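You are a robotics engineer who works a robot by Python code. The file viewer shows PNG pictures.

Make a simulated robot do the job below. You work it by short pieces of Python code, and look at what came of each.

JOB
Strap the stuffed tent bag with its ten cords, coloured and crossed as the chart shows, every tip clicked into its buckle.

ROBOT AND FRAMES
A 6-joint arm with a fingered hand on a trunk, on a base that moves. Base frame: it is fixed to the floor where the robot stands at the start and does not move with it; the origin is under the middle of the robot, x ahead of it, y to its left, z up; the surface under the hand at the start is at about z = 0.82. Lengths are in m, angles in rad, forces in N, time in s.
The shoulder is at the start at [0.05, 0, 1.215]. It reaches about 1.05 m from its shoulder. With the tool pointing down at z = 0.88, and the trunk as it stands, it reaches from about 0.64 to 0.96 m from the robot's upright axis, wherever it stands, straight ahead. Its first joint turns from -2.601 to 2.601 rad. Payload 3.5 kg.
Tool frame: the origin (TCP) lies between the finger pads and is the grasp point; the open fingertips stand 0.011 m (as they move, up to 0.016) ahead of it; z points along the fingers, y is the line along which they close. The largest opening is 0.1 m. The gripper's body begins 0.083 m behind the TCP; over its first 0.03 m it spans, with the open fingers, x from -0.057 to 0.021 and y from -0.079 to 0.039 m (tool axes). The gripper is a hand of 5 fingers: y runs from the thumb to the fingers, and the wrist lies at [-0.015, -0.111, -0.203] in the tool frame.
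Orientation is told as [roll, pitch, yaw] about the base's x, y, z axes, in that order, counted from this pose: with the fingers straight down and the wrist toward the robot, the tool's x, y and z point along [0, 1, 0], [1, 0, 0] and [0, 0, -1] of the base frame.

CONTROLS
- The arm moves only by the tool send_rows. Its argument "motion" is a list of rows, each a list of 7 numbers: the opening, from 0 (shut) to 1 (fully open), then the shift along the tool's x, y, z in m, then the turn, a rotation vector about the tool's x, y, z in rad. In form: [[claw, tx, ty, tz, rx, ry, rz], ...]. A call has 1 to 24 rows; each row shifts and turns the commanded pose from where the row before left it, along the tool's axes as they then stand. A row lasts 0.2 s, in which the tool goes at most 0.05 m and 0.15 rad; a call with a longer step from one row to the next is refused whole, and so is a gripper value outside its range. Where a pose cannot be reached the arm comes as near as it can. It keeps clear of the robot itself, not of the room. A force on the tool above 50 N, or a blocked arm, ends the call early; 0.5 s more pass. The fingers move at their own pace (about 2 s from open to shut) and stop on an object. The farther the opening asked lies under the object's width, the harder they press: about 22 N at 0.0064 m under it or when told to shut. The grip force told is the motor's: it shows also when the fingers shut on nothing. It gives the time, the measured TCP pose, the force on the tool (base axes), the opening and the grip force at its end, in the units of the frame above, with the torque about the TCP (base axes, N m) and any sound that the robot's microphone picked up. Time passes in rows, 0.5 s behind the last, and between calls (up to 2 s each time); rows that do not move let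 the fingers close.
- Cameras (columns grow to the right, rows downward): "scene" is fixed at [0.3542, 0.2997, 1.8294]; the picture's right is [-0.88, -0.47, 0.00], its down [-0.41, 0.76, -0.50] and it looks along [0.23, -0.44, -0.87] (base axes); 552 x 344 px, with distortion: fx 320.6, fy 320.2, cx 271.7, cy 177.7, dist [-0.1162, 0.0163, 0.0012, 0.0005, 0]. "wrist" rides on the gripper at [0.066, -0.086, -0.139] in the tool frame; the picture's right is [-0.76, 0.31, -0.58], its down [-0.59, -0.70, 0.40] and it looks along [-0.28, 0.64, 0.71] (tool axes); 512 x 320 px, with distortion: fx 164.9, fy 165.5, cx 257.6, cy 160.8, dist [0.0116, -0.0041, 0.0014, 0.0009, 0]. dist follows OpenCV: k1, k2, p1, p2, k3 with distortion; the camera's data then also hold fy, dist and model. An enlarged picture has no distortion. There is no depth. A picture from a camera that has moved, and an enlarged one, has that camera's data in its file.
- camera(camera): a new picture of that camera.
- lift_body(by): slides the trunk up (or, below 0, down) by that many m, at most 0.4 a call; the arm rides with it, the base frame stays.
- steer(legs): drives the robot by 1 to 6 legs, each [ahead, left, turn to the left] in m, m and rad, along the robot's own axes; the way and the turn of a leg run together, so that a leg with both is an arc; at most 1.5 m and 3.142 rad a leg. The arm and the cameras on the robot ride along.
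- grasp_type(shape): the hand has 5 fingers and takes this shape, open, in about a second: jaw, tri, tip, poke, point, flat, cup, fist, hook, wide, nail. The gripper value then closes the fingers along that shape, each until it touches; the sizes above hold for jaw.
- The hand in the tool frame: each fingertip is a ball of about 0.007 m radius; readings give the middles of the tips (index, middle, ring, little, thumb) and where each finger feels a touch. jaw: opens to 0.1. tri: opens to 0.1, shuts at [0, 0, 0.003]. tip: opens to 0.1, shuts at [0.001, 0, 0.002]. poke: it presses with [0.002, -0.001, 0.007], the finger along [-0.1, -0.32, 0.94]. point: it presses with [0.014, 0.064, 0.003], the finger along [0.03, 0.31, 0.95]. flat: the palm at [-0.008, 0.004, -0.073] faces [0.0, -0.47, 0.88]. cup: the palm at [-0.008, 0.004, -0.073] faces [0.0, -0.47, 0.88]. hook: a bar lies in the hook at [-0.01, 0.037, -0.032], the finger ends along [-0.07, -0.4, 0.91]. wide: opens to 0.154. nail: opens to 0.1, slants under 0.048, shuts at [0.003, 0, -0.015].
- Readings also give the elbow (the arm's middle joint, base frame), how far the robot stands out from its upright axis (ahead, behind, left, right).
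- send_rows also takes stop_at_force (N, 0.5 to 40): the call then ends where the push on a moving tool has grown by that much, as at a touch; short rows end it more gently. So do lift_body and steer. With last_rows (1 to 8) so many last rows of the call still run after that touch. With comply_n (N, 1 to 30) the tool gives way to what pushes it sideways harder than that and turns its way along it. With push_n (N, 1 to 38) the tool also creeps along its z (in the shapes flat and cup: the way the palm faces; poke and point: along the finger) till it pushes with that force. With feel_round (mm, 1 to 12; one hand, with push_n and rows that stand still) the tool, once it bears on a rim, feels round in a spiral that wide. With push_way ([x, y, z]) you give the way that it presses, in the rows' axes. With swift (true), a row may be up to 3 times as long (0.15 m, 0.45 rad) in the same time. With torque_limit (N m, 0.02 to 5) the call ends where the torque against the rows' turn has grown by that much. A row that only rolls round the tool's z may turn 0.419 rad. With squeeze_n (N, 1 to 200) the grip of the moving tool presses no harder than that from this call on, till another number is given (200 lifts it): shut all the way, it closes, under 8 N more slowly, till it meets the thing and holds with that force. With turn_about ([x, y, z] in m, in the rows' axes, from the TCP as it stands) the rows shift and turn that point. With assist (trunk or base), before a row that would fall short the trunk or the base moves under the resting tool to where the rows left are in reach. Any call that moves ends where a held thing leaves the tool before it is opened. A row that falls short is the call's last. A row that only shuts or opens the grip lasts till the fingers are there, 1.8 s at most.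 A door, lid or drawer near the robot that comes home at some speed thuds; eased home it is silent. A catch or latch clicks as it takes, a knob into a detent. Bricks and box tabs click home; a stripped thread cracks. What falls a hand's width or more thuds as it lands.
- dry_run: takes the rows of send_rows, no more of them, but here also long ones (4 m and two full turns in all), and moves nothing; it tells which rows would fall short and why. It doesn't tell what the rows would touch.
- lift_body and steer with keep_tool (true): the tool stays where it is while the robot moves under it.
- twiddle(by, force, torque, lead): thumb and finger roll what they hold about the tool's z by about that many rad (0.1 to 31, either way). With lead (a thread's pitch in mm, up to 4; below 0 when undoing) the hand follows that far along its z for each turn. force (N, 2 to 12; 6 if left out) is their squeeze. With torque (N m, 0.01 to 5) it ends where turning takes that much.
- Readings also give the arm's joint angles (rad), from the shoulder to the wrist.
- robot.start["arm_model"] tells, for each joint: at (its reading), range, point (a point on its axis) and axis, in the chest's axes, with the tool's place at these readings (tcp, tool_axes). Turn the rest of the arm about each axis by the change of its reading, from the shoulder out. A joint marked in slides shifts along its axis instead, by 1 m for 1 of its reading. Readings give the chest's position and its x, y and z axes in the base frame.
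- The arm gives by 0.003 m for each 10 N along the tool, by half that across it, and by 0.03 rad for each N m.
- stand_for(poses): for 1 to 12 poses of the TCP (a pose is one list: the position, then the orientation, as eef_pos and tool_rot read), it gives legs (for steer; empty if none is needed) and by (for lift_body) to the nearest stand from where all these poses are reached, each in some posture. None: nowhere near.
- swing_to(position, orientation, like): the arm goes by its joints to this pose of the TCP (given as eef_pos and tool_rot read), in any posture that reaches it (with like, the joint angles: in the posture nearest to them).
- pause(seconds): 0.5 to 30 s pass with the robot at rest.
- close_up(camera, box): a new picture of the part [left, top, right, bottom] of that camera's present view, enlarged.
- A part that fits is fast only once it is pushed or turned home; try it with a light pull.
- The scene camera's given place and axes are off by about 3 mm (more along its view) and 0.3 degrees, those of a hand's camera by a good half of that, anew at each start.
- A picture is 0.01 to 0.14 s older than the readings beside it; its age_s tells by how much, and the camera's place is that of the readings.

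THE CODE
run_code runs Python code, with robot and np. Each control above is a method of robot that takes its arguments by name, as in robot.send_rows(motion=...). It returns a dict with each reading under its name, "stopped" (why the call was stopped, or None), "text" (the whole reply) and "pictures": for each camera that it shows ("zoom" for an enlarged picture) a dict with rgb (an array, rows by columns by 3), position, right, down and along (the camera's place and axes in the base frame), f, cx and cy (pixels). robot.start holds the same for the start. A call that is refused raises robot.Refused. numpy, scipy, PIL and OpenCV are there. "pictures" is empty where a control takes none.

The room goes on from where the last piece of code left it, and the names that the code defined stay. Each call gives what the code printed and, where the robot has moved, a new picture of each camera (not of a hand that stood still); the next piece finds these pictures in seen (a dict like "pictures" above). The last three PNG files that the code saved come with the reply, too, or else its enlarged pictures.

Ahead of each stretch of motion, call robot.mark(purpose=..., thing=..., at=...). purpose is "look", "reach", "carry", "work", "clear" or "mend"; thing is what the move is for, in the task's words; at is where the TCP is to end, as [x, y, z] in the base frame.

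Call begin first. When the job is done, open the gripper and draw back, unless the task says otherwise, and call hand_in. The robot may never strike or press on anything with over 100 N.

Request:
begin()

```text
The code runs in /workdir/runs/start0.
time_s: 0.0
eef_pos: [0.3547, -0.6553, 1.1357]
tool_rot: [0.0, -0.001, 0.0]
ft_force: [-1.2, -0.1, 0.9]
wrist_torque: [0.03, 0.02, -0.02]
gripper_width: 0.1
finger_force: 0.0
shape: jaw
fingertips: [[0.0058, 0.0549, 0.0004], [-0.0112, 0.0568, 0.0037], [-0.0287, 0.0574, 0.0005], [-0.0428, 0.0532, -0.0215], [0.0001, -0.0581, 0.0028]]
joint angles: [1.286, 1.747, 0.0, 0.229, 0.616, -1.545, -1.239]
elbow: [0.2176, -0.5716, 1.3251]
trunk travel left (down, up): [-0.71, 0.0]
robot x, y, heading: [0.0014, -0.0004, 0.002]
stands out: [0.426, 0.31, 0.31, 0.718]
chest position: [-0.0026, -0.0013, 1.2134]
chest axes: [[1.0, 0.0, 0.0014], [0.0, 1.0, 0.0008], [-0.0014, -0.0008, 1.0]]
at 0 s; pictures: scene, wrist
```

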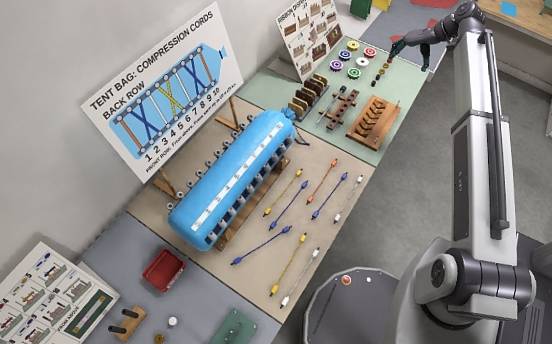

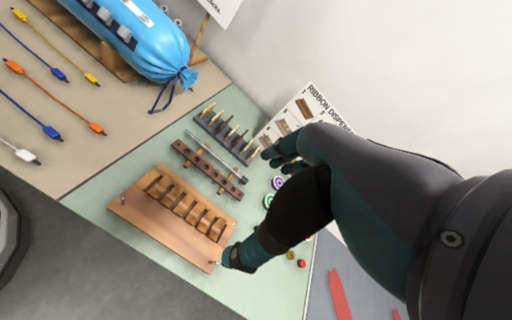

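```python
from PIL import Image
import json
def save(p,name):
    Image.fromarray(np.asarray(p['rgb']).astype(np.uint8)).save(name)
print({k:(v if k not in('pictures','text') else None) for k,v in robot.start.items()})
for k,p in robot.start['pictures'].items():
    print(k,{a:b for a,b in p.items() if a!='rgb'})
r=robot.close_up(camera='scene',box=[75,0,255,185]); Z1=r['pictures']['zoom']; save(Z1,'chart.png'); print(Z1['rgb'].shape,{a:b for a,b in Z1.items() if a!='rgb'})
r=robot.close_up(camera='scene',box=[150,95,310,260]); Z2=r['pictures']['zoom']; save(Z2,'bag.png')
r=robot.close_up(camera='scene',box=[220,150,380,320]); Z3=r['pictures']['zoom']; save(Z3,'cords.png')
```

```text
{'stopped': None, 'text': None, 'time_s': 0.0, 'eef_pos': [0.3547, -0.6553, 1.1357], 'tool_rot': [0.0, -0.001, 0.0], 'ft_force': [-1.2, -0.1, 0.9], 'wrist_torque': [0.03, 0.02, -0.02], 'gripper_width': 0.1, 'finger_force': 0.0, 'shape': 'jaw', 'fingertips': [[0.0058, 0.0549, 0.0004], [-0.0112, 0.0568, 0.0037], [-0.0287, 0.0574, 0.0005], [-0.0428, 0.0532, -0.0215], [0.0001, -0.0581, 0.0028]], 'joint angles': [1.286, 1.747, 0.0, 0.229, 0.616, -1.545, -1.239], 'elbow': [0.2176, -0.5716, 1.3251], 'trunk travel left (down, up)': [-0.71, 0.0], 'robot x, y, heading': [0.0014, -0.0004, 0.002], 'stands out': [0.426, 0.31, 0.31, 0.718], 'chest position': [-0.0026, -0.0013, 1.2134], 'chest axes': [[1.0, 0.0, 0.0014], [0.0, 1.0, 0.0008], [-0.0014, -0.0008, 1.0]], 'pictures': None, 'arm_model': {'at': [1.28613, 1.7469, 0.0, 0.22811, 0.61593, -1.54444, -1.23831], 'range': [[-2.56563, 2.56563], [0.66323, 2.40855], [0.0, 0.0], [0.0, 0.33161], [-2.86234, 2.86234], [-2.00713, 2.00713], [-3.00197, 3.00197]], 'point': [[0.0515, 0.0009, -0.1298], [0.0517, 0.001, 0.0002], [0.1513, -0.3391, 0.0634], [0.22, -0.5735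, 0.107], [0.22, -0.5735, 0.107], [0.2476, -0.668, 0.1246], [0.2867, -0.668, 0.0726]], 'axis': [[-0.0014, -0.0008, -1.0], [-0.9597, -0.2809, 0.0015], [0.0, 0.0, 0.0], [0.2768, -0.9448, 0.1756], [0.2768, -0.9448, 0.1756], [-0.7558, -0.3269, -0.5674], [0.6006, -0.0006, -0.7996]], 'slides': [False, False, False, True, False, False, False], 'tcp': [0.3585, -0.6532, -0.0786], 'tool_axes': [[-0.0001, 1.0, -0.0008], [1.0, 0.0001, -0.0016], [-0.0016, -0.0008, -1.0]]}}
scene {'position': array([0.3542, 0.2997, 1.8294]), 'right': array([-0.8831, -0.4692,  0.    ]), 'down': array([-0.4062,  0.7646, -0.5003]), 'along': array([ 0.2347, -0.4418, -0.8659]), 'f': 320.6, 'cx': 271.7, 'cy': 177.7, 'fy': 320.2, 'dist': array([-0.1162,  0.0163,  0.0012,  0.0005,  0.    ]), 'model': 'radial', 'age_s': 0.119}
wrist {'position': array([ 0.2704, -0.5904,  1.2745]), 'right': array([ 0.3074, -0.7577,  0.5756]), 'down': array([-0.7021, -0.5889, -0.4004]), 'along': array([ 0.6423, -0.2811, -0.713 ]), 'f': 164.9, 'cx': 257.6, 'cy': 160.8, 'fy': 165.5, 'dist': array([ 0.0116, -0.0041,  0.0014,  0.0009,  0.    ]), 'model': 'radial', 'age_s': 0.096}
(347, 552, 3) {'position': array([0.3542, 0.2997, 1.8294]), 'right': array([-0.8831, -0.4692,  0.    ]), 'down': array([-0.4062,  0.7646, -0.5003]), 'along': array([ 0.2347, -0.4418, -0.8659]), 'f': 548.2, 'cx': 474.4, 'cy': 333.7, 'age_s': 0.119}
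at 0 s; pictures: chart.png, bag.png, cords.png
```

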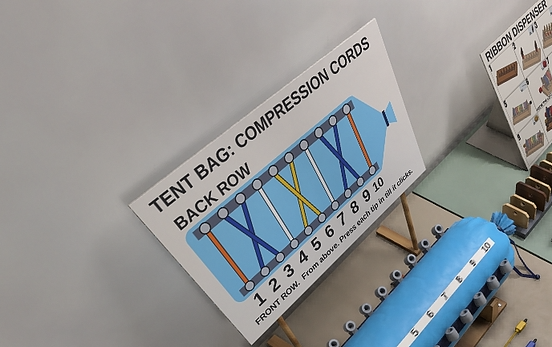

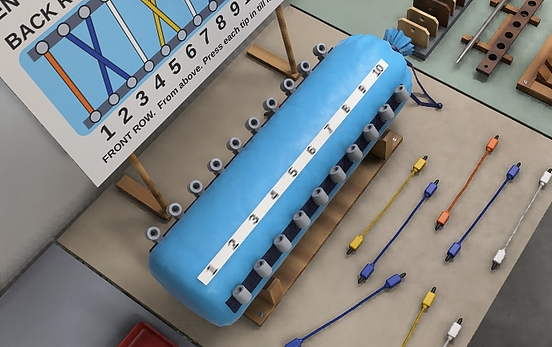

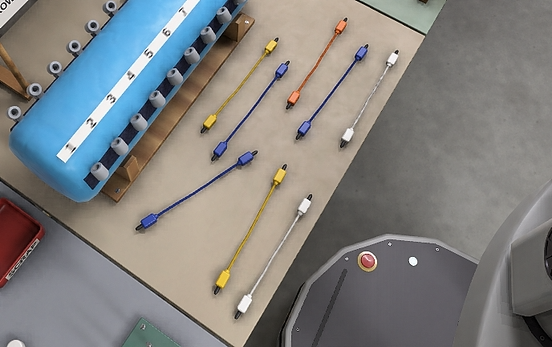

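```python
def zoom(cam,box,name=None,scale=2):
    r=robot.close_up(camera=cam,box=box); p=r['pictures']['zoom']
    if name:
        im=Image.fromarray(np.asarray(p['rgb']).astype(np.uint8)); im=im.resize((im.width*scale,im.height*scale),Image.LANCZOS); im.save(name)
    return p
Zc=zoom('scene',[110,35,235,165],'chart.png')
Zb=zoom('scene',[120,215,250,320],'tray.png')
Zd=zoom('scene',[200,80,310,160],'back.png')
```

```text
at 0 s; pictures: chart.png, tray.png, back.png
```

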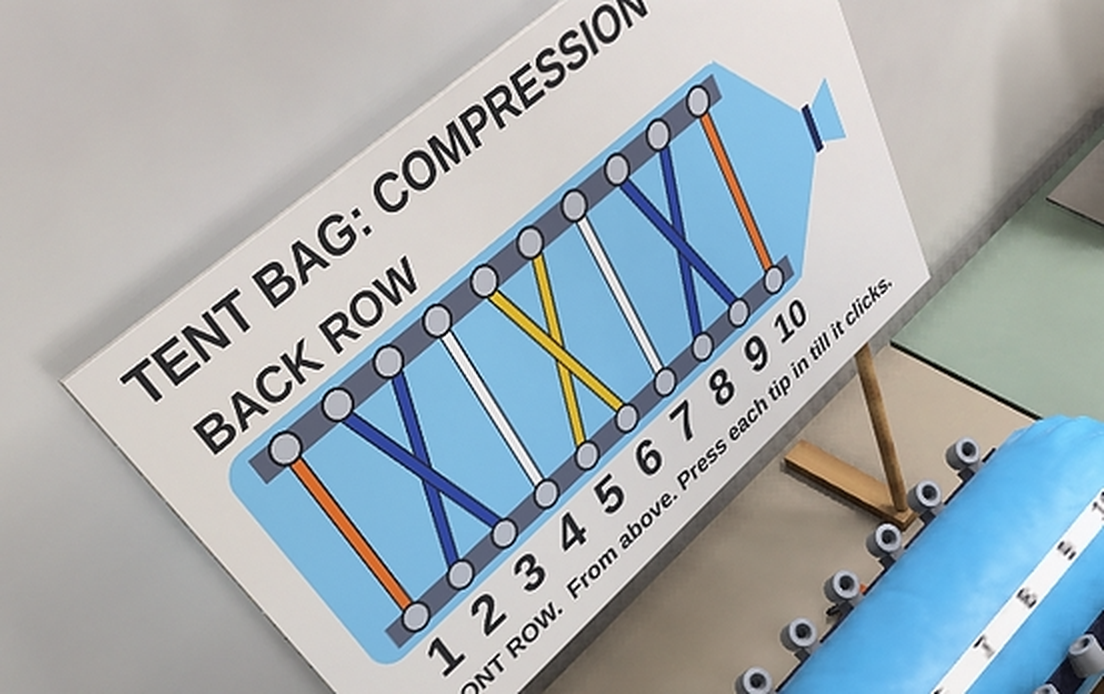

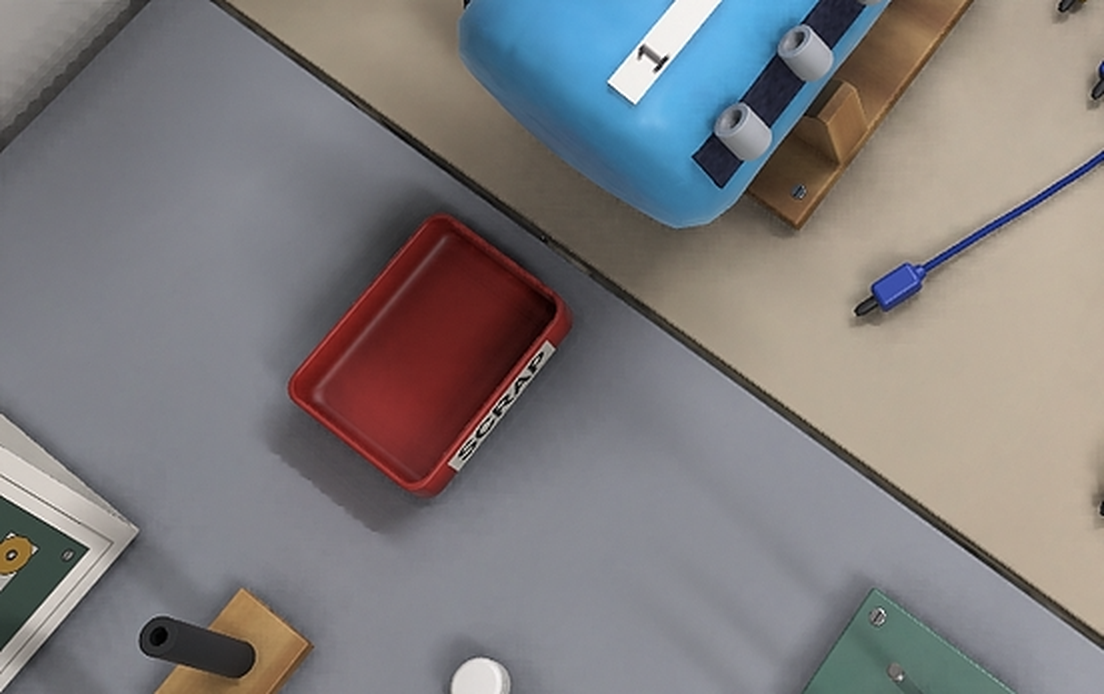

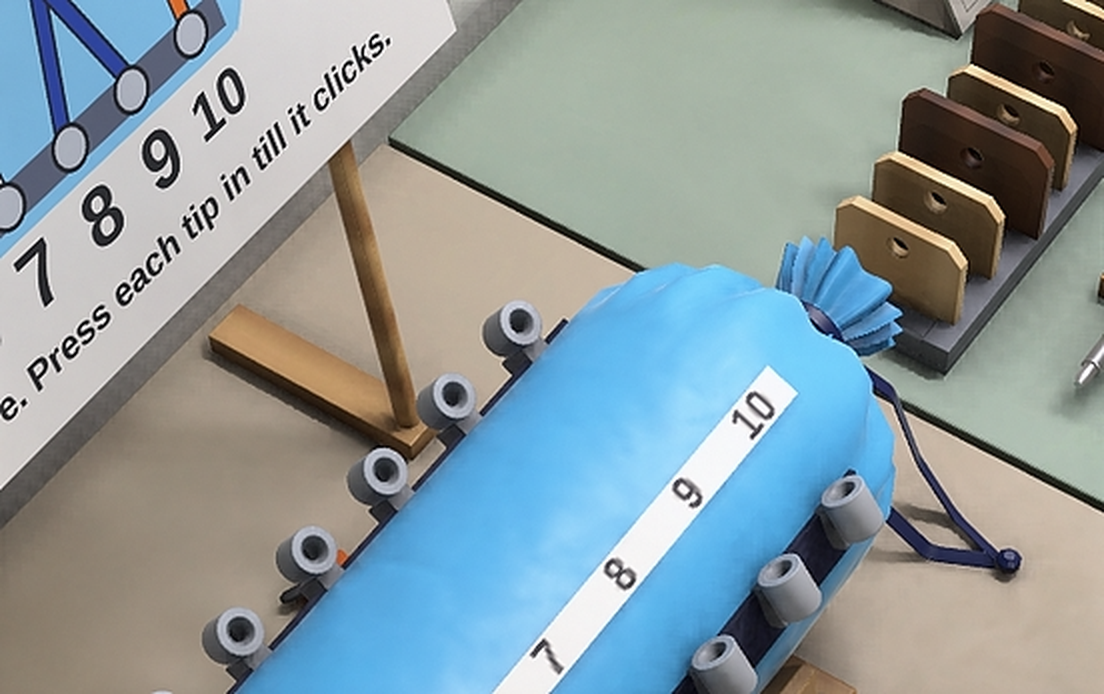

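```python
Zc=zoom('scene',[120,70,212,150],'chart.png')
Zb=zoom('scene',[155,160,230,215],'back1.png')
Zd=zoom('scene',[190,125,260,175],'back2.png')
```

```text
at 0 s; pictures: chart.png, back1.png, back2.png
```

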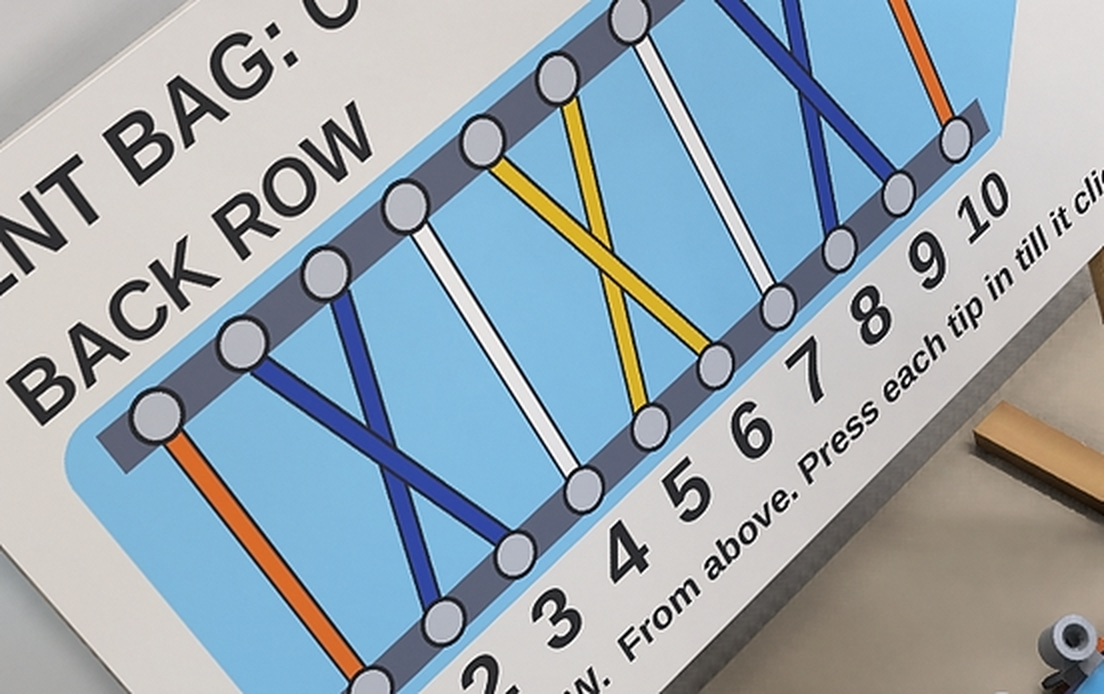

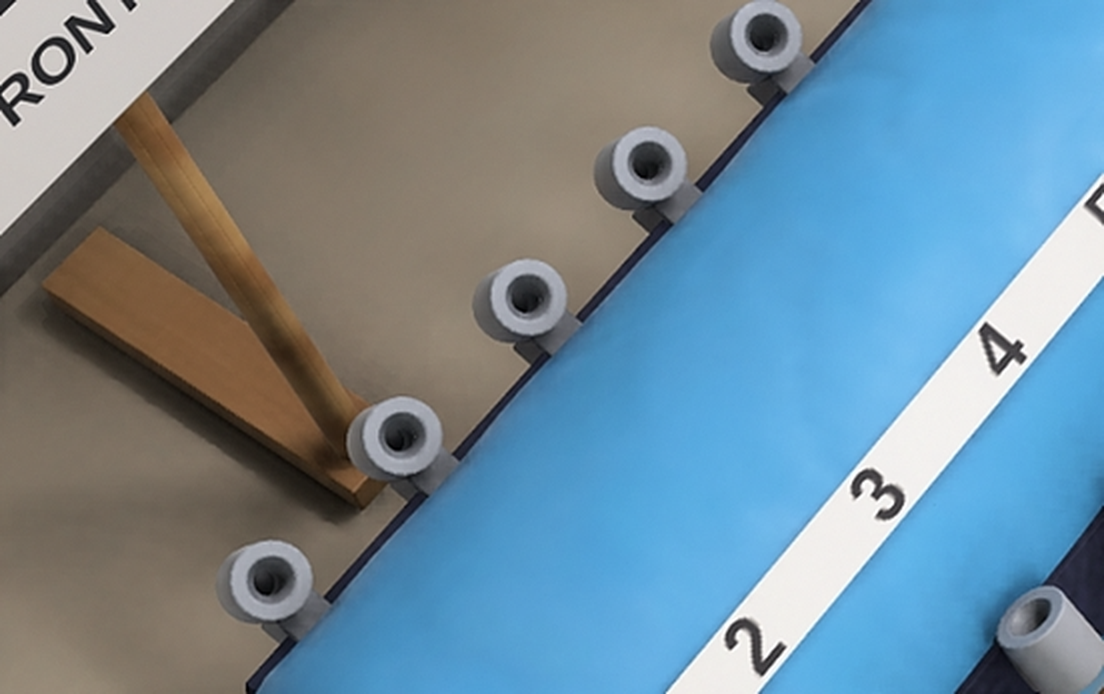

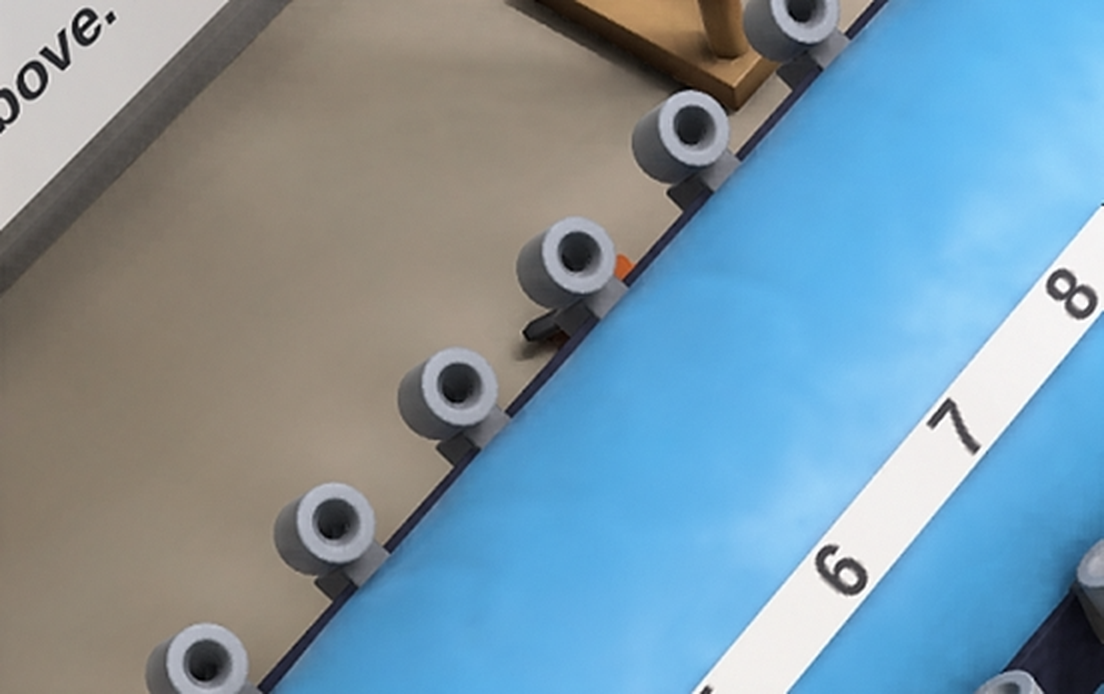

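```python
Zf1=zoom('scene',[195,200,265,255],'front1.png')
Zw=zoom('wrist',[0,0,220,140],'w1.png')
Zw2=zoom('wrist',[60,0,210,95],'w2.png')
```

```text
at 0 s; pictures: front1.png, w1.png, w2.png
```

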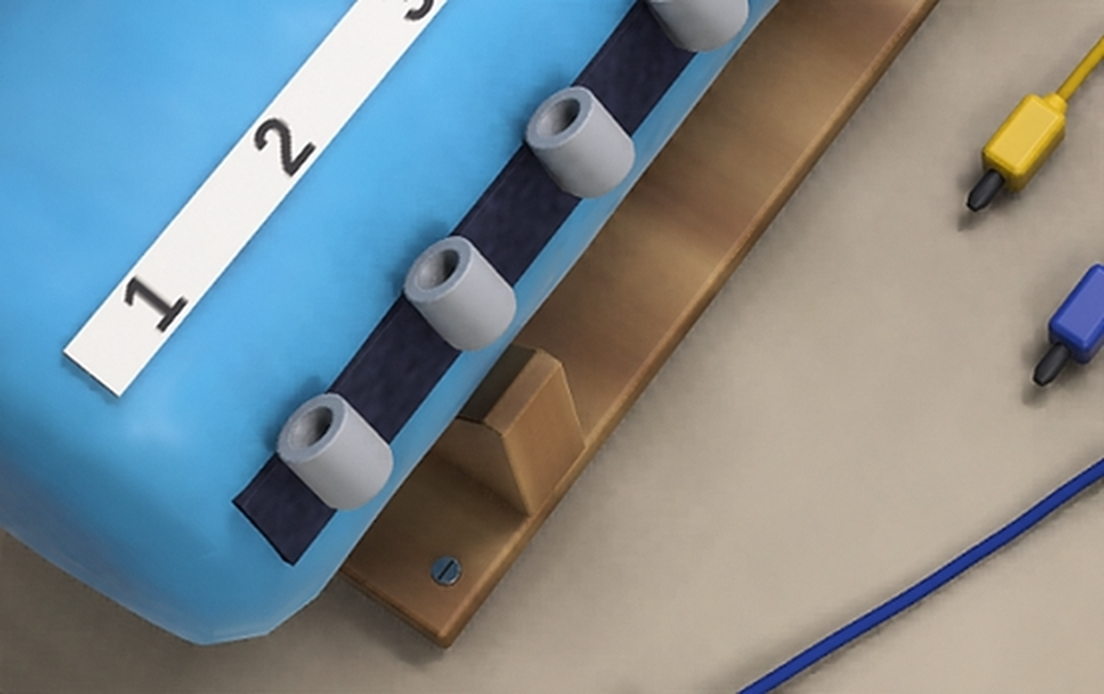

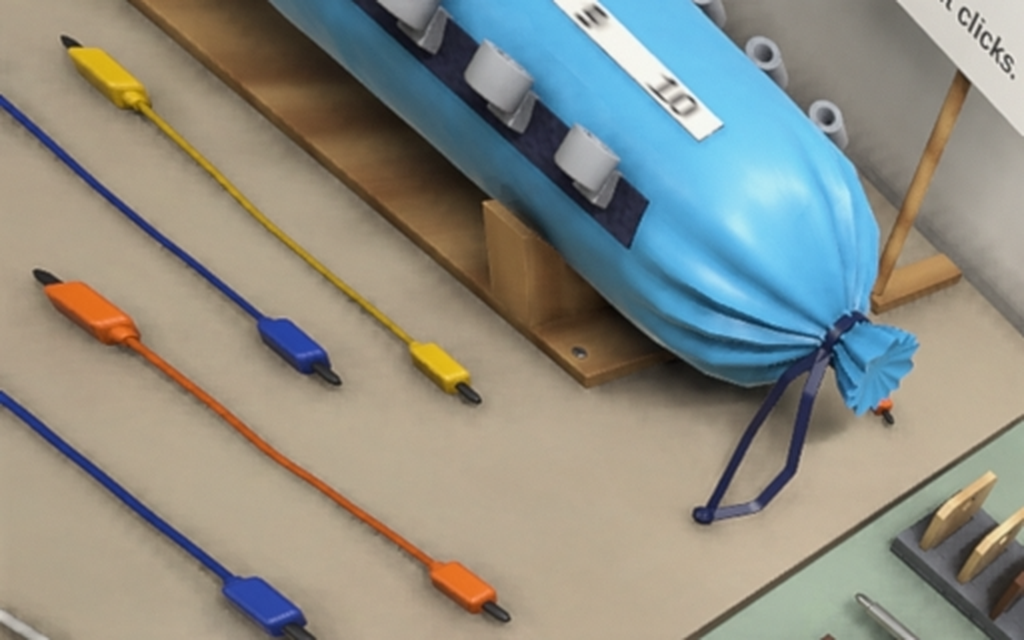

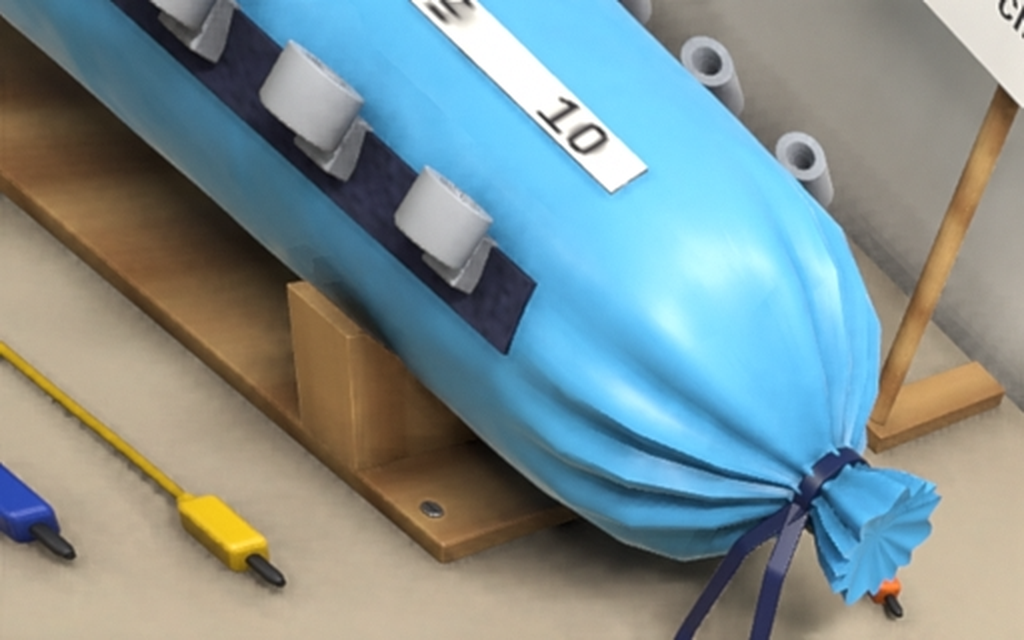

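```python
import cv2
from scipy.spatial.transform import Rotation as Rot
np.set_printoptions(precision=4,suppress=True,linewidth=150)
def ray(p,U,V,s=2):
    u=(U+0.5)/s-0.5; v=(V+0.5)/s-0.5
    if 'dist' in p and p['dist'] is not None:
        K=np.array([[p['f'],0,p['cx']],[0,p.get('fy',p['f']),p['cy']],[0,0,1]])
        x,y=cv2.undistortPoints(np.array([[[u,v]]],float),K,np.array(p['dist']))[0,0]
    else:
        x=(u-p['cx'])/p['f']; y=(v-p['cy'])/p.get('fy',p['f'])
    d=np.array(p['right'])*x+np.array(p['down'])*y+np.array(p['along'])
    return np.array(p['position']),d/np.linalg.norm(d)
def onz(p,U,V,z,s=2):
    o,d=ray(p,U,V,s); return o+d*(z-o[2])/d[2]
def proj(p,P,s=2):
    P=np.asarray(P)-p['position']; x=P@p['right']/(P@p['along']); y=P@p['down']/(P@p['along'])
    if 'dist' in p and p['dist'] is not None:
        k1,k2,p1,p2,k3=p['dist']; r2=x*x+y*y; k=1+k1*r2+k2*r2*r2
        x,y=x*k+2*p1*x*y+p2*(r2+2*x*x), y*k+p1*(r2+2*y*y)+2*p2*x*y
    u=x*p['f']+p['cx']; v=y*p.get('fy',p['f'])+p['cy']
    return np.stack([(u+0.5)*s-0.5,(v+0.5)*s-0.5],-1)
def tri(*rs):
    A=np.zeros((3,3)); b=np.zeros(3)
    for o,d in rs:
        M=np.eye(3)-np.outer(d,d); A+=M; b+=M@o
    P=np.linalg.solve(A,b)
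    return P,[round(float(np.linalg.norm(np.cross(P-o,d))),4) for o,d in rs]
print('back10',tri(ray(Zd0:=zoom('scene',[200,80,310,160]),518,323),ray(Zw2,802,155)))
print('back9',tri(ray(Zd0,452,396),ray(Zw2,706,61)))
print('front10',tri(ray(Zd0,843,494),ray(Zw2,460,194)))
print('front9',tri(ray(Zd0,781,572),ray(Zw2,326,69)))
print('strip end corners',tri(ray(Zd0,770,366),ray(Zw2,648,172)),tri(ray(Zd0,798,392),ray(Zw2,612,193)))
print('knot',tri(ray(Zd0,1009,561),ray(Zw,704,515)))
Zq1=zoom('scene',[255,155,370,235],'q1.png')
Zq2=zoom('scene',[222,215,340,315],'q2.png')
Zq3=zoom('scene',[225,135,300,215],'q3.png')
```

```text
back10 (array([ 0.7691, -0.3234,  0.9705]), [0.001, 0.001])
back9 (array([ 0.7732, -0.2772,  0.9704]), [0.0006, 0.0006])
front10 (array([ 0.6124, -0.3075,  0.9707]), [0.0015, 0.0015])
front9 (array([ 0.6164, -0.2616,  0.9717]), [0.0014, 0.0014])
strip end corners (array([ 0.6591, -0.3349,  0.9925]), [0.0009, 0.0009]) (array([ 0.6454, -0.333 ,  0.9862]), [0.0008, 0.0008])
knot (array([ 0.5718, -0.4115,  0.8243]), [0.0007, 0.0007])
at 0 s; pictures: q1.png, q2.png, q3.png
```

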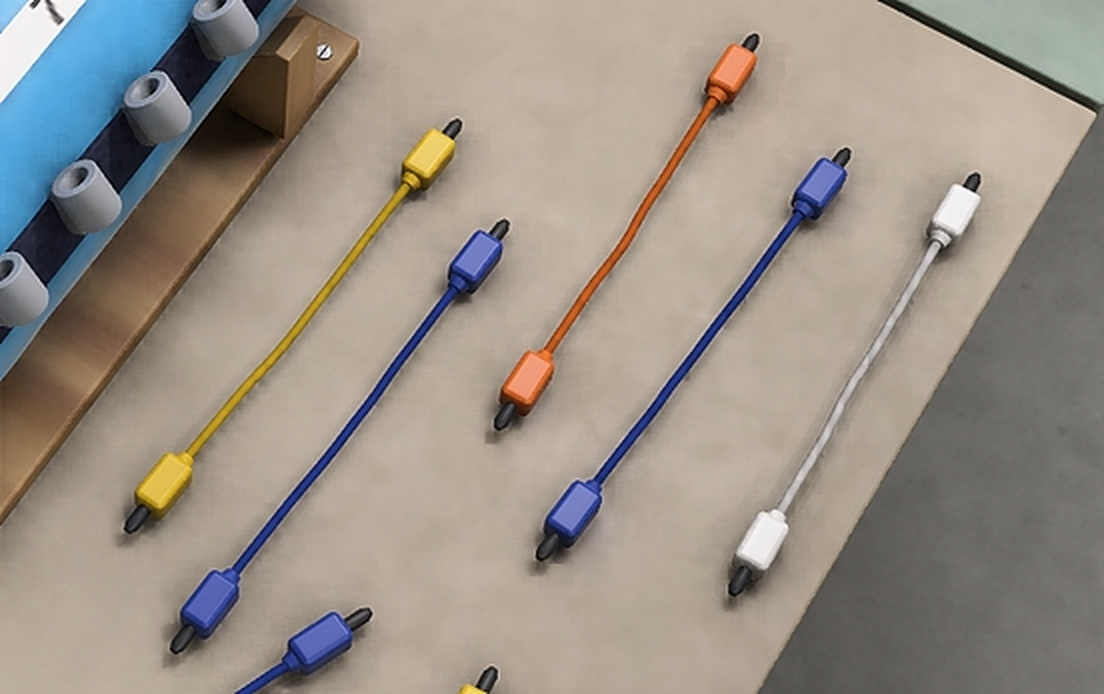

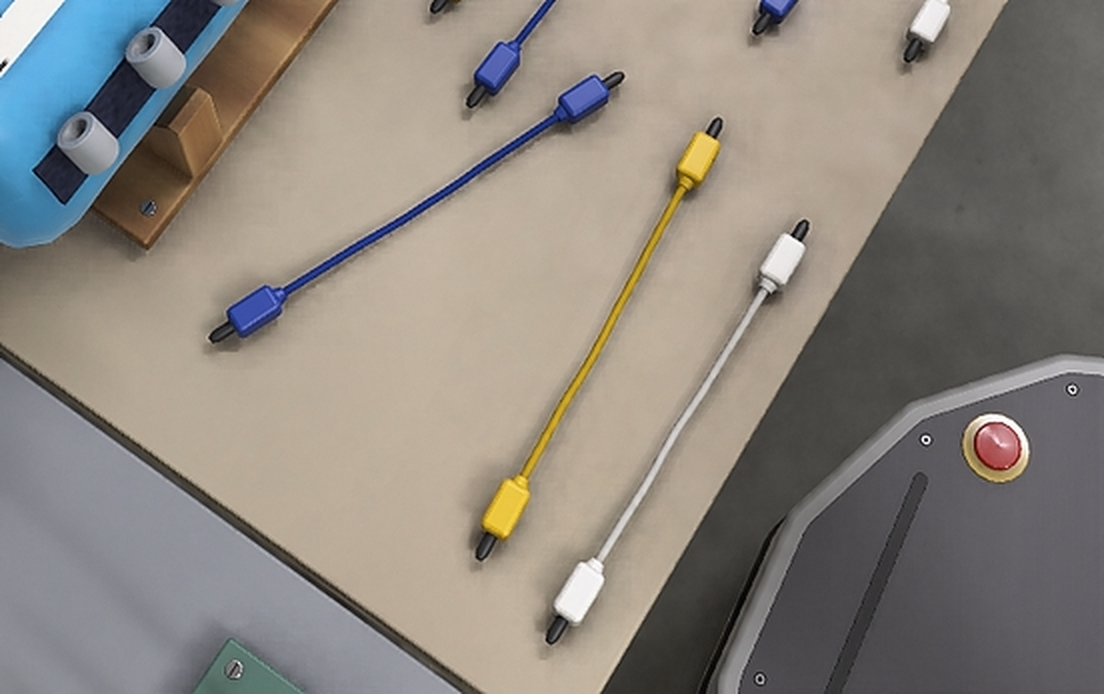

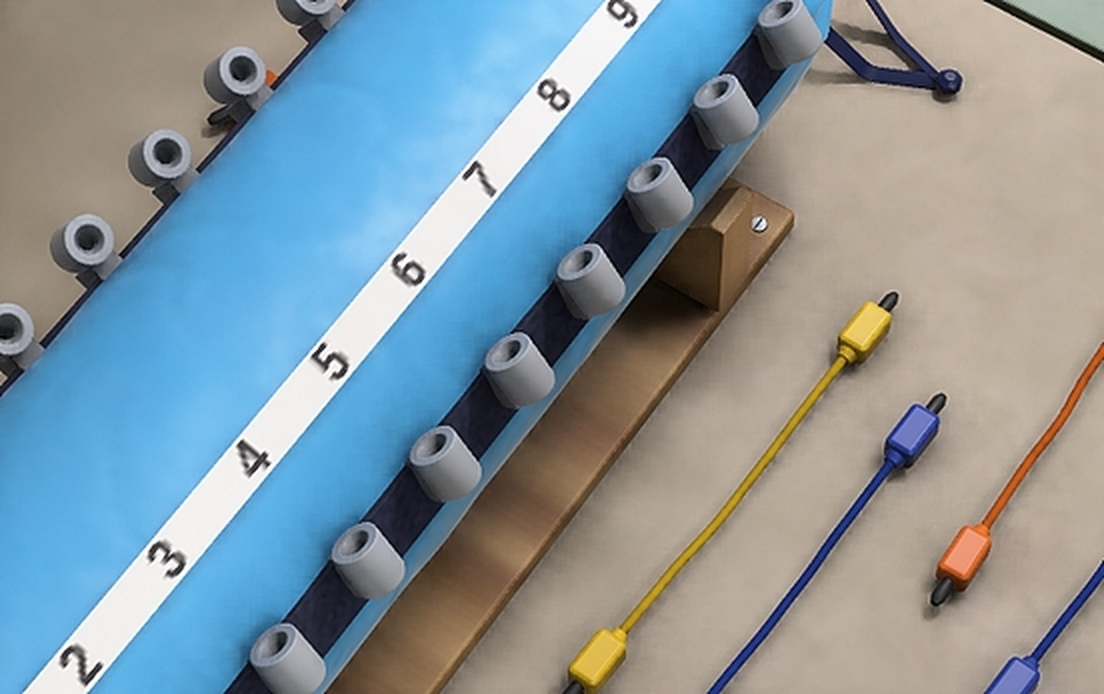

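```python
print('Y tip far',tri(ray(Zq1,459,121),ray(Zw,480,401)))
print('Y tip near',tri(ray(Zq1,128,532),ray(Zw,62,38)))
print('O far',tri(ray(Zq1,756,35),ray(Zw,509,619)))
print('O near',tri(ray(Zq1,498,429),ray(Zw,34,271)))
print('B far',tri(ray(Zq1,506,221),ray(Zw,340,383)))
cords={'Y1':(Zq1,(459,121),(428,158),(164,485),(128,532)),
'B1':(Zq1,(506,221),(476,260),(210,603),(174,652)),
'O1':(Zq1,(756,35),(732,72),(527,381),(498,429)),
'B2':(Zq1,(847,149),(820,187),(574,512),(540,560)),
'W1':(Zq1,(977,174),(955,212),(761,544),(733,595)),
'B3':(Zq2,(624,75),(584,98),(255,311),(209,340)),
'Y2':(Zq2,(719,119),(699,158),(505,509),(480,559)),
'W2':(Zq2,(806,221),(782,260),(579,592),(550,642))}
for k,(p,*pts) in cords.items():
    P=[onz(p,*q,0.827) for q in pts]
    print(k,[x[:2] for x in P],'len',np.linalg.norm(P[0]-P[3]).round(4),np.linalg.norm(P[0]-P[1]).round(4),np.linalg.norm(P[2]-P[3]).round(4))
fr=[(Zf1,313,426),(Zf1,437,266),(Zf1,559,116),(Zq3,357,543),(Zq3,434,447),(Zq3,508,354),(Zq3,579,264),(Zq3,649,178),(Zq3,715,95),(Zq3,780,15)]
for i,f in enumerate(fr): print('F',i+1,onz(*f,0.971))
bk=[(Zb,272,580),(Zb,403,436),(Zb,528,297),(Zb,649,164),(Zb,766,37),(Zd,335,521),(Zd,459,386),(Zd,578,255),(Zd,692,128)]
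for i,f in enumerate(bk): print('B',i+1,onz(*f,0.971))
print('hidden orange',onz(Zd,524,336,0.826),onz(Zw2,897,615,0.826))
print('table corners',onz(Zq1,1098,112,0.82),onz(Zq2,600,693,0.82),onz(Zd0,388,142,0.82))
print('chart foot',onz(Zd0,420,455,0.82),onz(Zd0,210,355,.82),onz(Zb,360,508,0.82),onz(Zb,45,300,.82))
print('board',onz(Zq3,795,215,0.83),onz(Zf1,443,638,0.83))
```

```text
Y tip far (array([ 0.5453, -0.2982,  0.8266]), [0.0006, 0.0006])
Y tip near (array([ 0.5792, -0.064 ,  0.8269]), [0.0005, 0.0005])
O far (array([ 0.4491, -0.3993,  0.8264]), [0.0004, 0.0004])
O near (array([ 0.4688, -0.1732,  0.827 ]), [0.0003, 0.0003])
B far (array([ 0.5067, -0.2628,  0.8265]), [0.0005, 0.0005])
Y1 [array([ 0.5447, -0.2977]), array([ 0.5484, -0.2747]), array([ 0.5758, -0.0882]), array([ 0.5787, -0.0638])] len 0.2364 0.0233 0.0246
B1 [array([ 0.5061, -0.2622]), array([ 0.5093, -0.2394]), array([ 0.5362, -0.0526]), array([ 0.5391, -0.0283])] len 0.2363 0.0231 0.0245
O1 [array([ 0.4487, -0.3988]), array([ 0.4506, -0.376 ]), array([ 0.4671, -0.1982]), array([ 0.4685, -0.1731])] len 0.2266 0.0229 0.0251
B2 [array([ 0.3922, -0.3628]), array([ 0.3955, -0.3398]), array([ 0.4266, -0.1543]), array([ 0.4301, -0.1293])] len 0.2365 0.0232 0.0252
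W1 [array([ 0.3389, -0.3771]), array([ 0.3407, -0.355 ]), array([ 0.356 , -0.1764]), array([ 0.3575, -0.1513])] len 0.2265 0.0221 0.0251
B3 [array([ 0.4791, -0.0789]), array([ 0.4912, -0.0588]), array([0.58  , 0.1078]), array([0.5919, 0.1294])] len 0.2369 0.0235 0.0247
Y2 [array([ 0.4278, -0.0802]), array([ 0.428 , -0.0575]), array([0.4351, 0.1315]), array([0.4349, 0.1555])] len 0.2358 0.0227 0.024
W2 [array([ 0.3694, -0.0531]), array([ 0.3718, -0.0304]), array([0.39  , 0.1472]), array([0.3919, 0.1714])] len 0.2257 0.0229 0.0243
F 1 [0.6532 0.1052 0.971 ]
F 2 [0.6493 0.0591 0.971 ]
F 3 [0.6444 0.0134 0.971 ]
F 4 [ 0.6387 -0.0326  0.971 ]
F 5 [ 0.6341 -0.0779  0.971 ]
F 6 [ 0.6296 -0.1233  0.971 ]
F 7 [ 0.6253 -0.169   0.971 ]
F 8 [ 0.6203 -0.2146  0.971 ]
F 9 [ 0.6159 -0.26    0.971 ]
F 10 [ 0.611  -0.3057  0.971 ]
B 1 [0.8083 0.09   0.971 ]
B 2 [0.8036 0.0441 0.971 ]
B 3 [ 0.7993 -0.0018  0.971 ]
B 4 [ 0.7947 -0.0476  0.971 ]
B 5 [ 0.7898 -0.0933  0.971 ]
B 6 [ 0.7904 -0.0938  0.971 ]
B 7 [ 0.7856 -0.1394  0.971 ]
B 8 [ 0.781  -0.1852  0.971 ]
B 9 [ 0.7767 -0.2311  0.971 ]
hidden orange [ 0.8516 -0.2364  0.826 ] [ 0.743  -0.4357  0.826 ]
table corners [ 0.3032 -0.4361  0.82  ] [0.3637 0.1787 0.82  ] [ 0.9578 -0.5036  0.82  ]
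chart foot [ 0.8412 -0.3402  0.82  ] [ 0.9611 -0.3448  0.82  ] [0.8799 0.0235 0.82  ] [1.001  0.0119 0.82  ]
board [ 0.5994 -0.3117  0.83  ] [0.6411 0.1054 0.83  ]
at 0 s; pictures: none, as the robot has not moved
```

```python
Zs1=zoom('scene',[110,130,230,260],'s1.png')
Zs2=zoom('wrist',[150,0,290,110],'s2.png')
Zs3=zoom('scene',[200,40,330,130],'s3.png')
```

```text
at 0 s; pictures: s1.png, s2.png, s3.png
```

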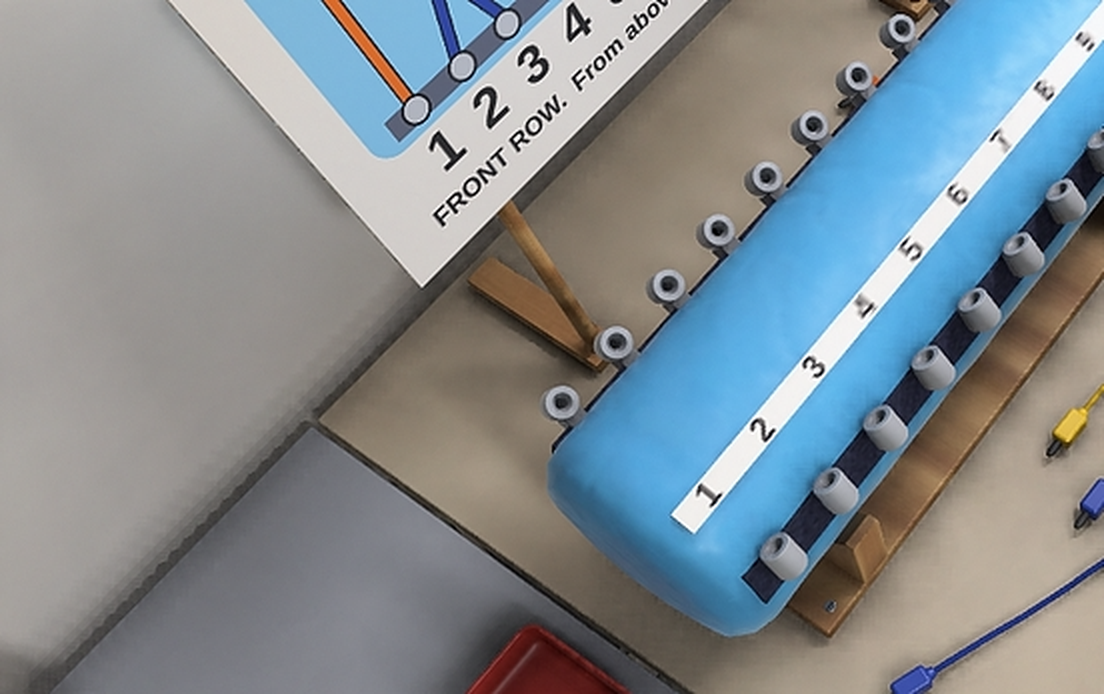

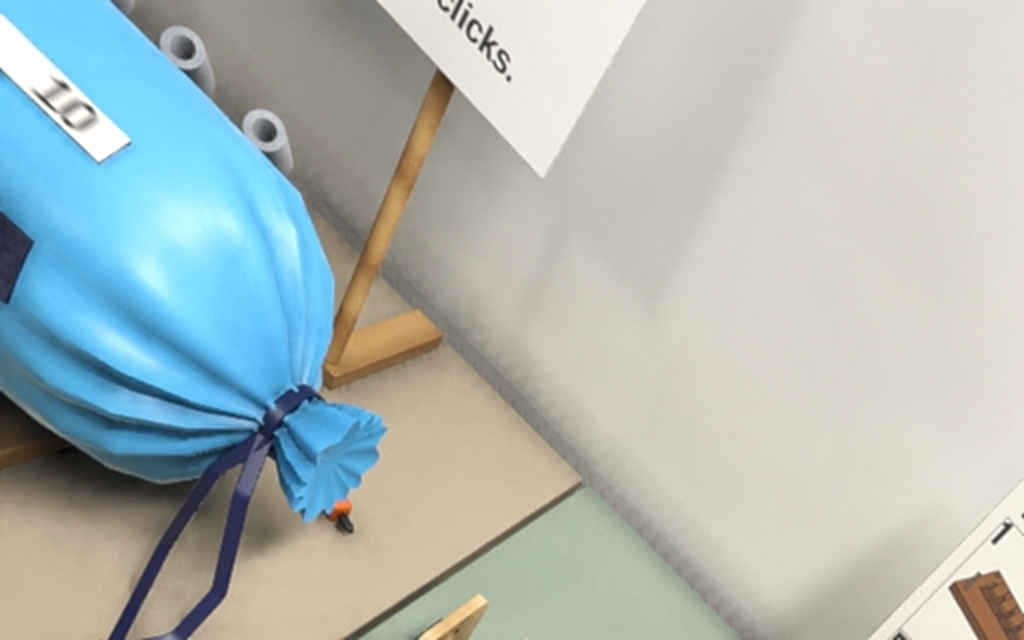

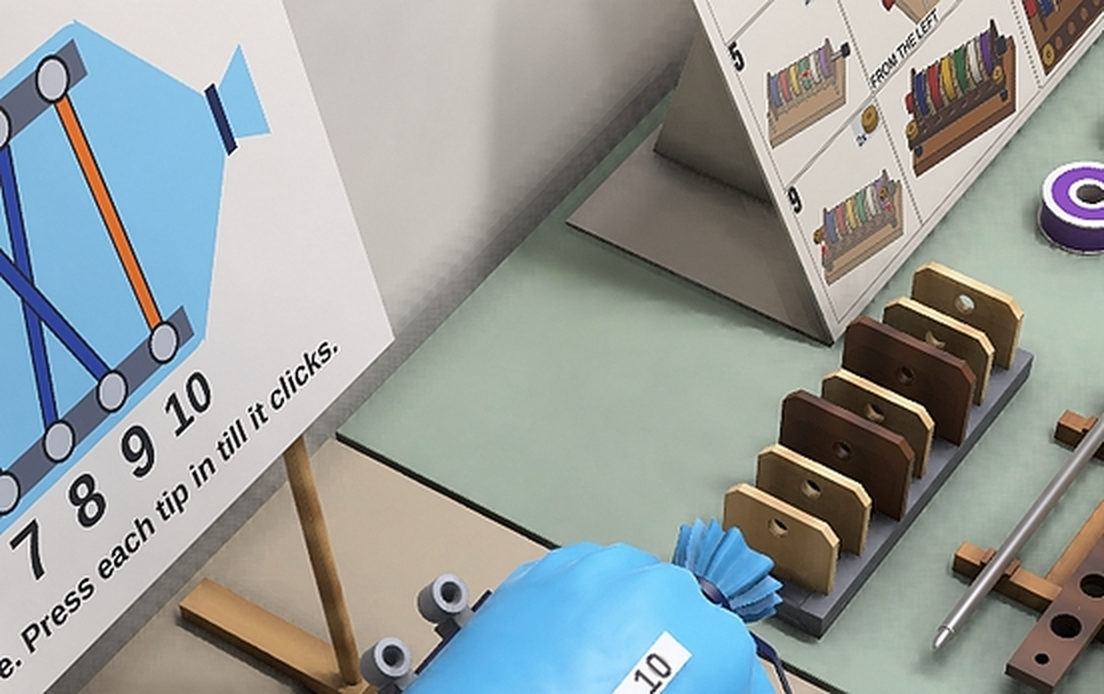

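```python
C1=tri(ray(Zs2,543,178),ray(Zs3,394,338)); print('chart LR',C1)
C0=onz(Zs1,422,287,C1[0][2]); print('chart LL',C0)
# bag frame
F=np.array([onz(*f,0.971) for f in fr]); 
Bk=np.array([onz(*f,0.971) for f in bk[:5]+bk[6:]]+[onz(Zd0,452,396,0.971),onz(Zd0,518,323,0.971)])
print(Bk)
b=np.polyfit(np.arange(10),Bk[:,:2],1)[0]; print(b,np.linalg.norm(b), np.polyfit(np.arange(10),F[:,:2],1)[0])
bb=-np.r_[b,0]/np.linalg.norm(b); aa=np.array([bb[1],-bb[0],0]); UP=np.array([0,0,1.])
O=(F.mean(0)+Bk.mean(0))/2; print(O,aa,bb)
def bagc(P): P=np.asarray(P)-O*[1,1,0]; return np.stack([P@aa,P@bb,P@UP],-1)
print(bagc(F),bagc(Bk),bagc(C0),bagc(C1[0]))
# top corners of the chart: on the plane b=const of the lower corners
for (U,V,bv) in [(375,17,bagc(C1[0])[1]),(128,202,bagc(C0)[1])]:
    o,d=ray(Z1,U,V,1); t=(bv-bagc(o)[1])/(d@bb); print('top',o+t*d,bagc(o+t*d))
```

```text
chart LR (array([ 0.8523, -0.4207,  1.0115]), [0.0007, 0.0007])
chart LL [0.9014 0.0793 1.0115]
[[ 0.8083  0.09    0.971 ]
 [ 0.8036  0.0441  0.971 ]
 [ 0.7993 -0.0018  0.971 ]
 [ 0.7947 -0.0476  0.971 ]
 [ 0.7898 -0.0933  0.971 ]
 [ 0.7856 -0.1394  0.971 ]
 [ 0.781  -0.1852  0.971 ]
 [ 0.7767 -0.2311  0.971 ]
 [ 0.7724 -0.2763  0.971 ]
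 [ 0.7679 -0.322   0.971 ]]
[-0.0045 -0.0458] 0.0460207319955004 [-0.0047 -0.0456]
[ 0.7101 -0.1084  0.971 ] [ 0.9952 -0.0975  0.    ] [ 0.0975  0.9952 -0.    ]
[[-0.0774  0.207   0.971 ]
 [-0.0768  0.1608  0.971 ]
 [-0.0773  0.1148  0.971 ]
 [-0.0784  0.0685  0.971 ]
 [-0.0786  0.023   0.971 ]
 [-0.0786 -0.0227  0.971 ]
 [-0.0784 -0.0685  0.971 ]
 [-0.0789 -0.1145  0.971 ]
 [-0.0789 -0.1601  0.971 ]
 [-0.0794 -0.206   0.971 ]] [[ 0.0784  0.207   0.971 ]
 [ 0.0783  0.1609  0.971 ]
 [ 0.0784  0.1148  0.971 ]
 [ 0.0783  0.0688  0.971 ]
 [ 0.0779  0.0228  0.971 ]
 [ 0.0782 -0.0235  0.971 ]
 [ 0.0781 -0.0695  0.971 ]
 [ 0.0783 -0.1156  0.971 ]
 [ 0.0784 -0.1611  0.971 ]
 [ 0.0784 -0.207   0.971 ]] [0.1721 0.2055 1.0115] [ 0.172  -0.297   1.0115]
top [ 0.928  -0.4281  1.3035] [ 0.2481 -0.297   1.3035]
top [0.9683 0.0728 1.315 ] [0.2394 0.2055 1.315 ]
at 0 s; pictures: none, as the robot has not moved
```

```python
Zt=zoom('scene',[272,280,304,312],'t1.png')
Zt2=zoom('wrist',[70,100,125,140],'t2.png')
Zt3=zoom('wrist',[95,0,145,50],'t3.png')
print(Zt['f'],Zt2['f'],Zt3['f'])
```

```text
3294.2 1326.5 1055.0
at 0 s; pictures: t1.png, t2.png, t3.png
```

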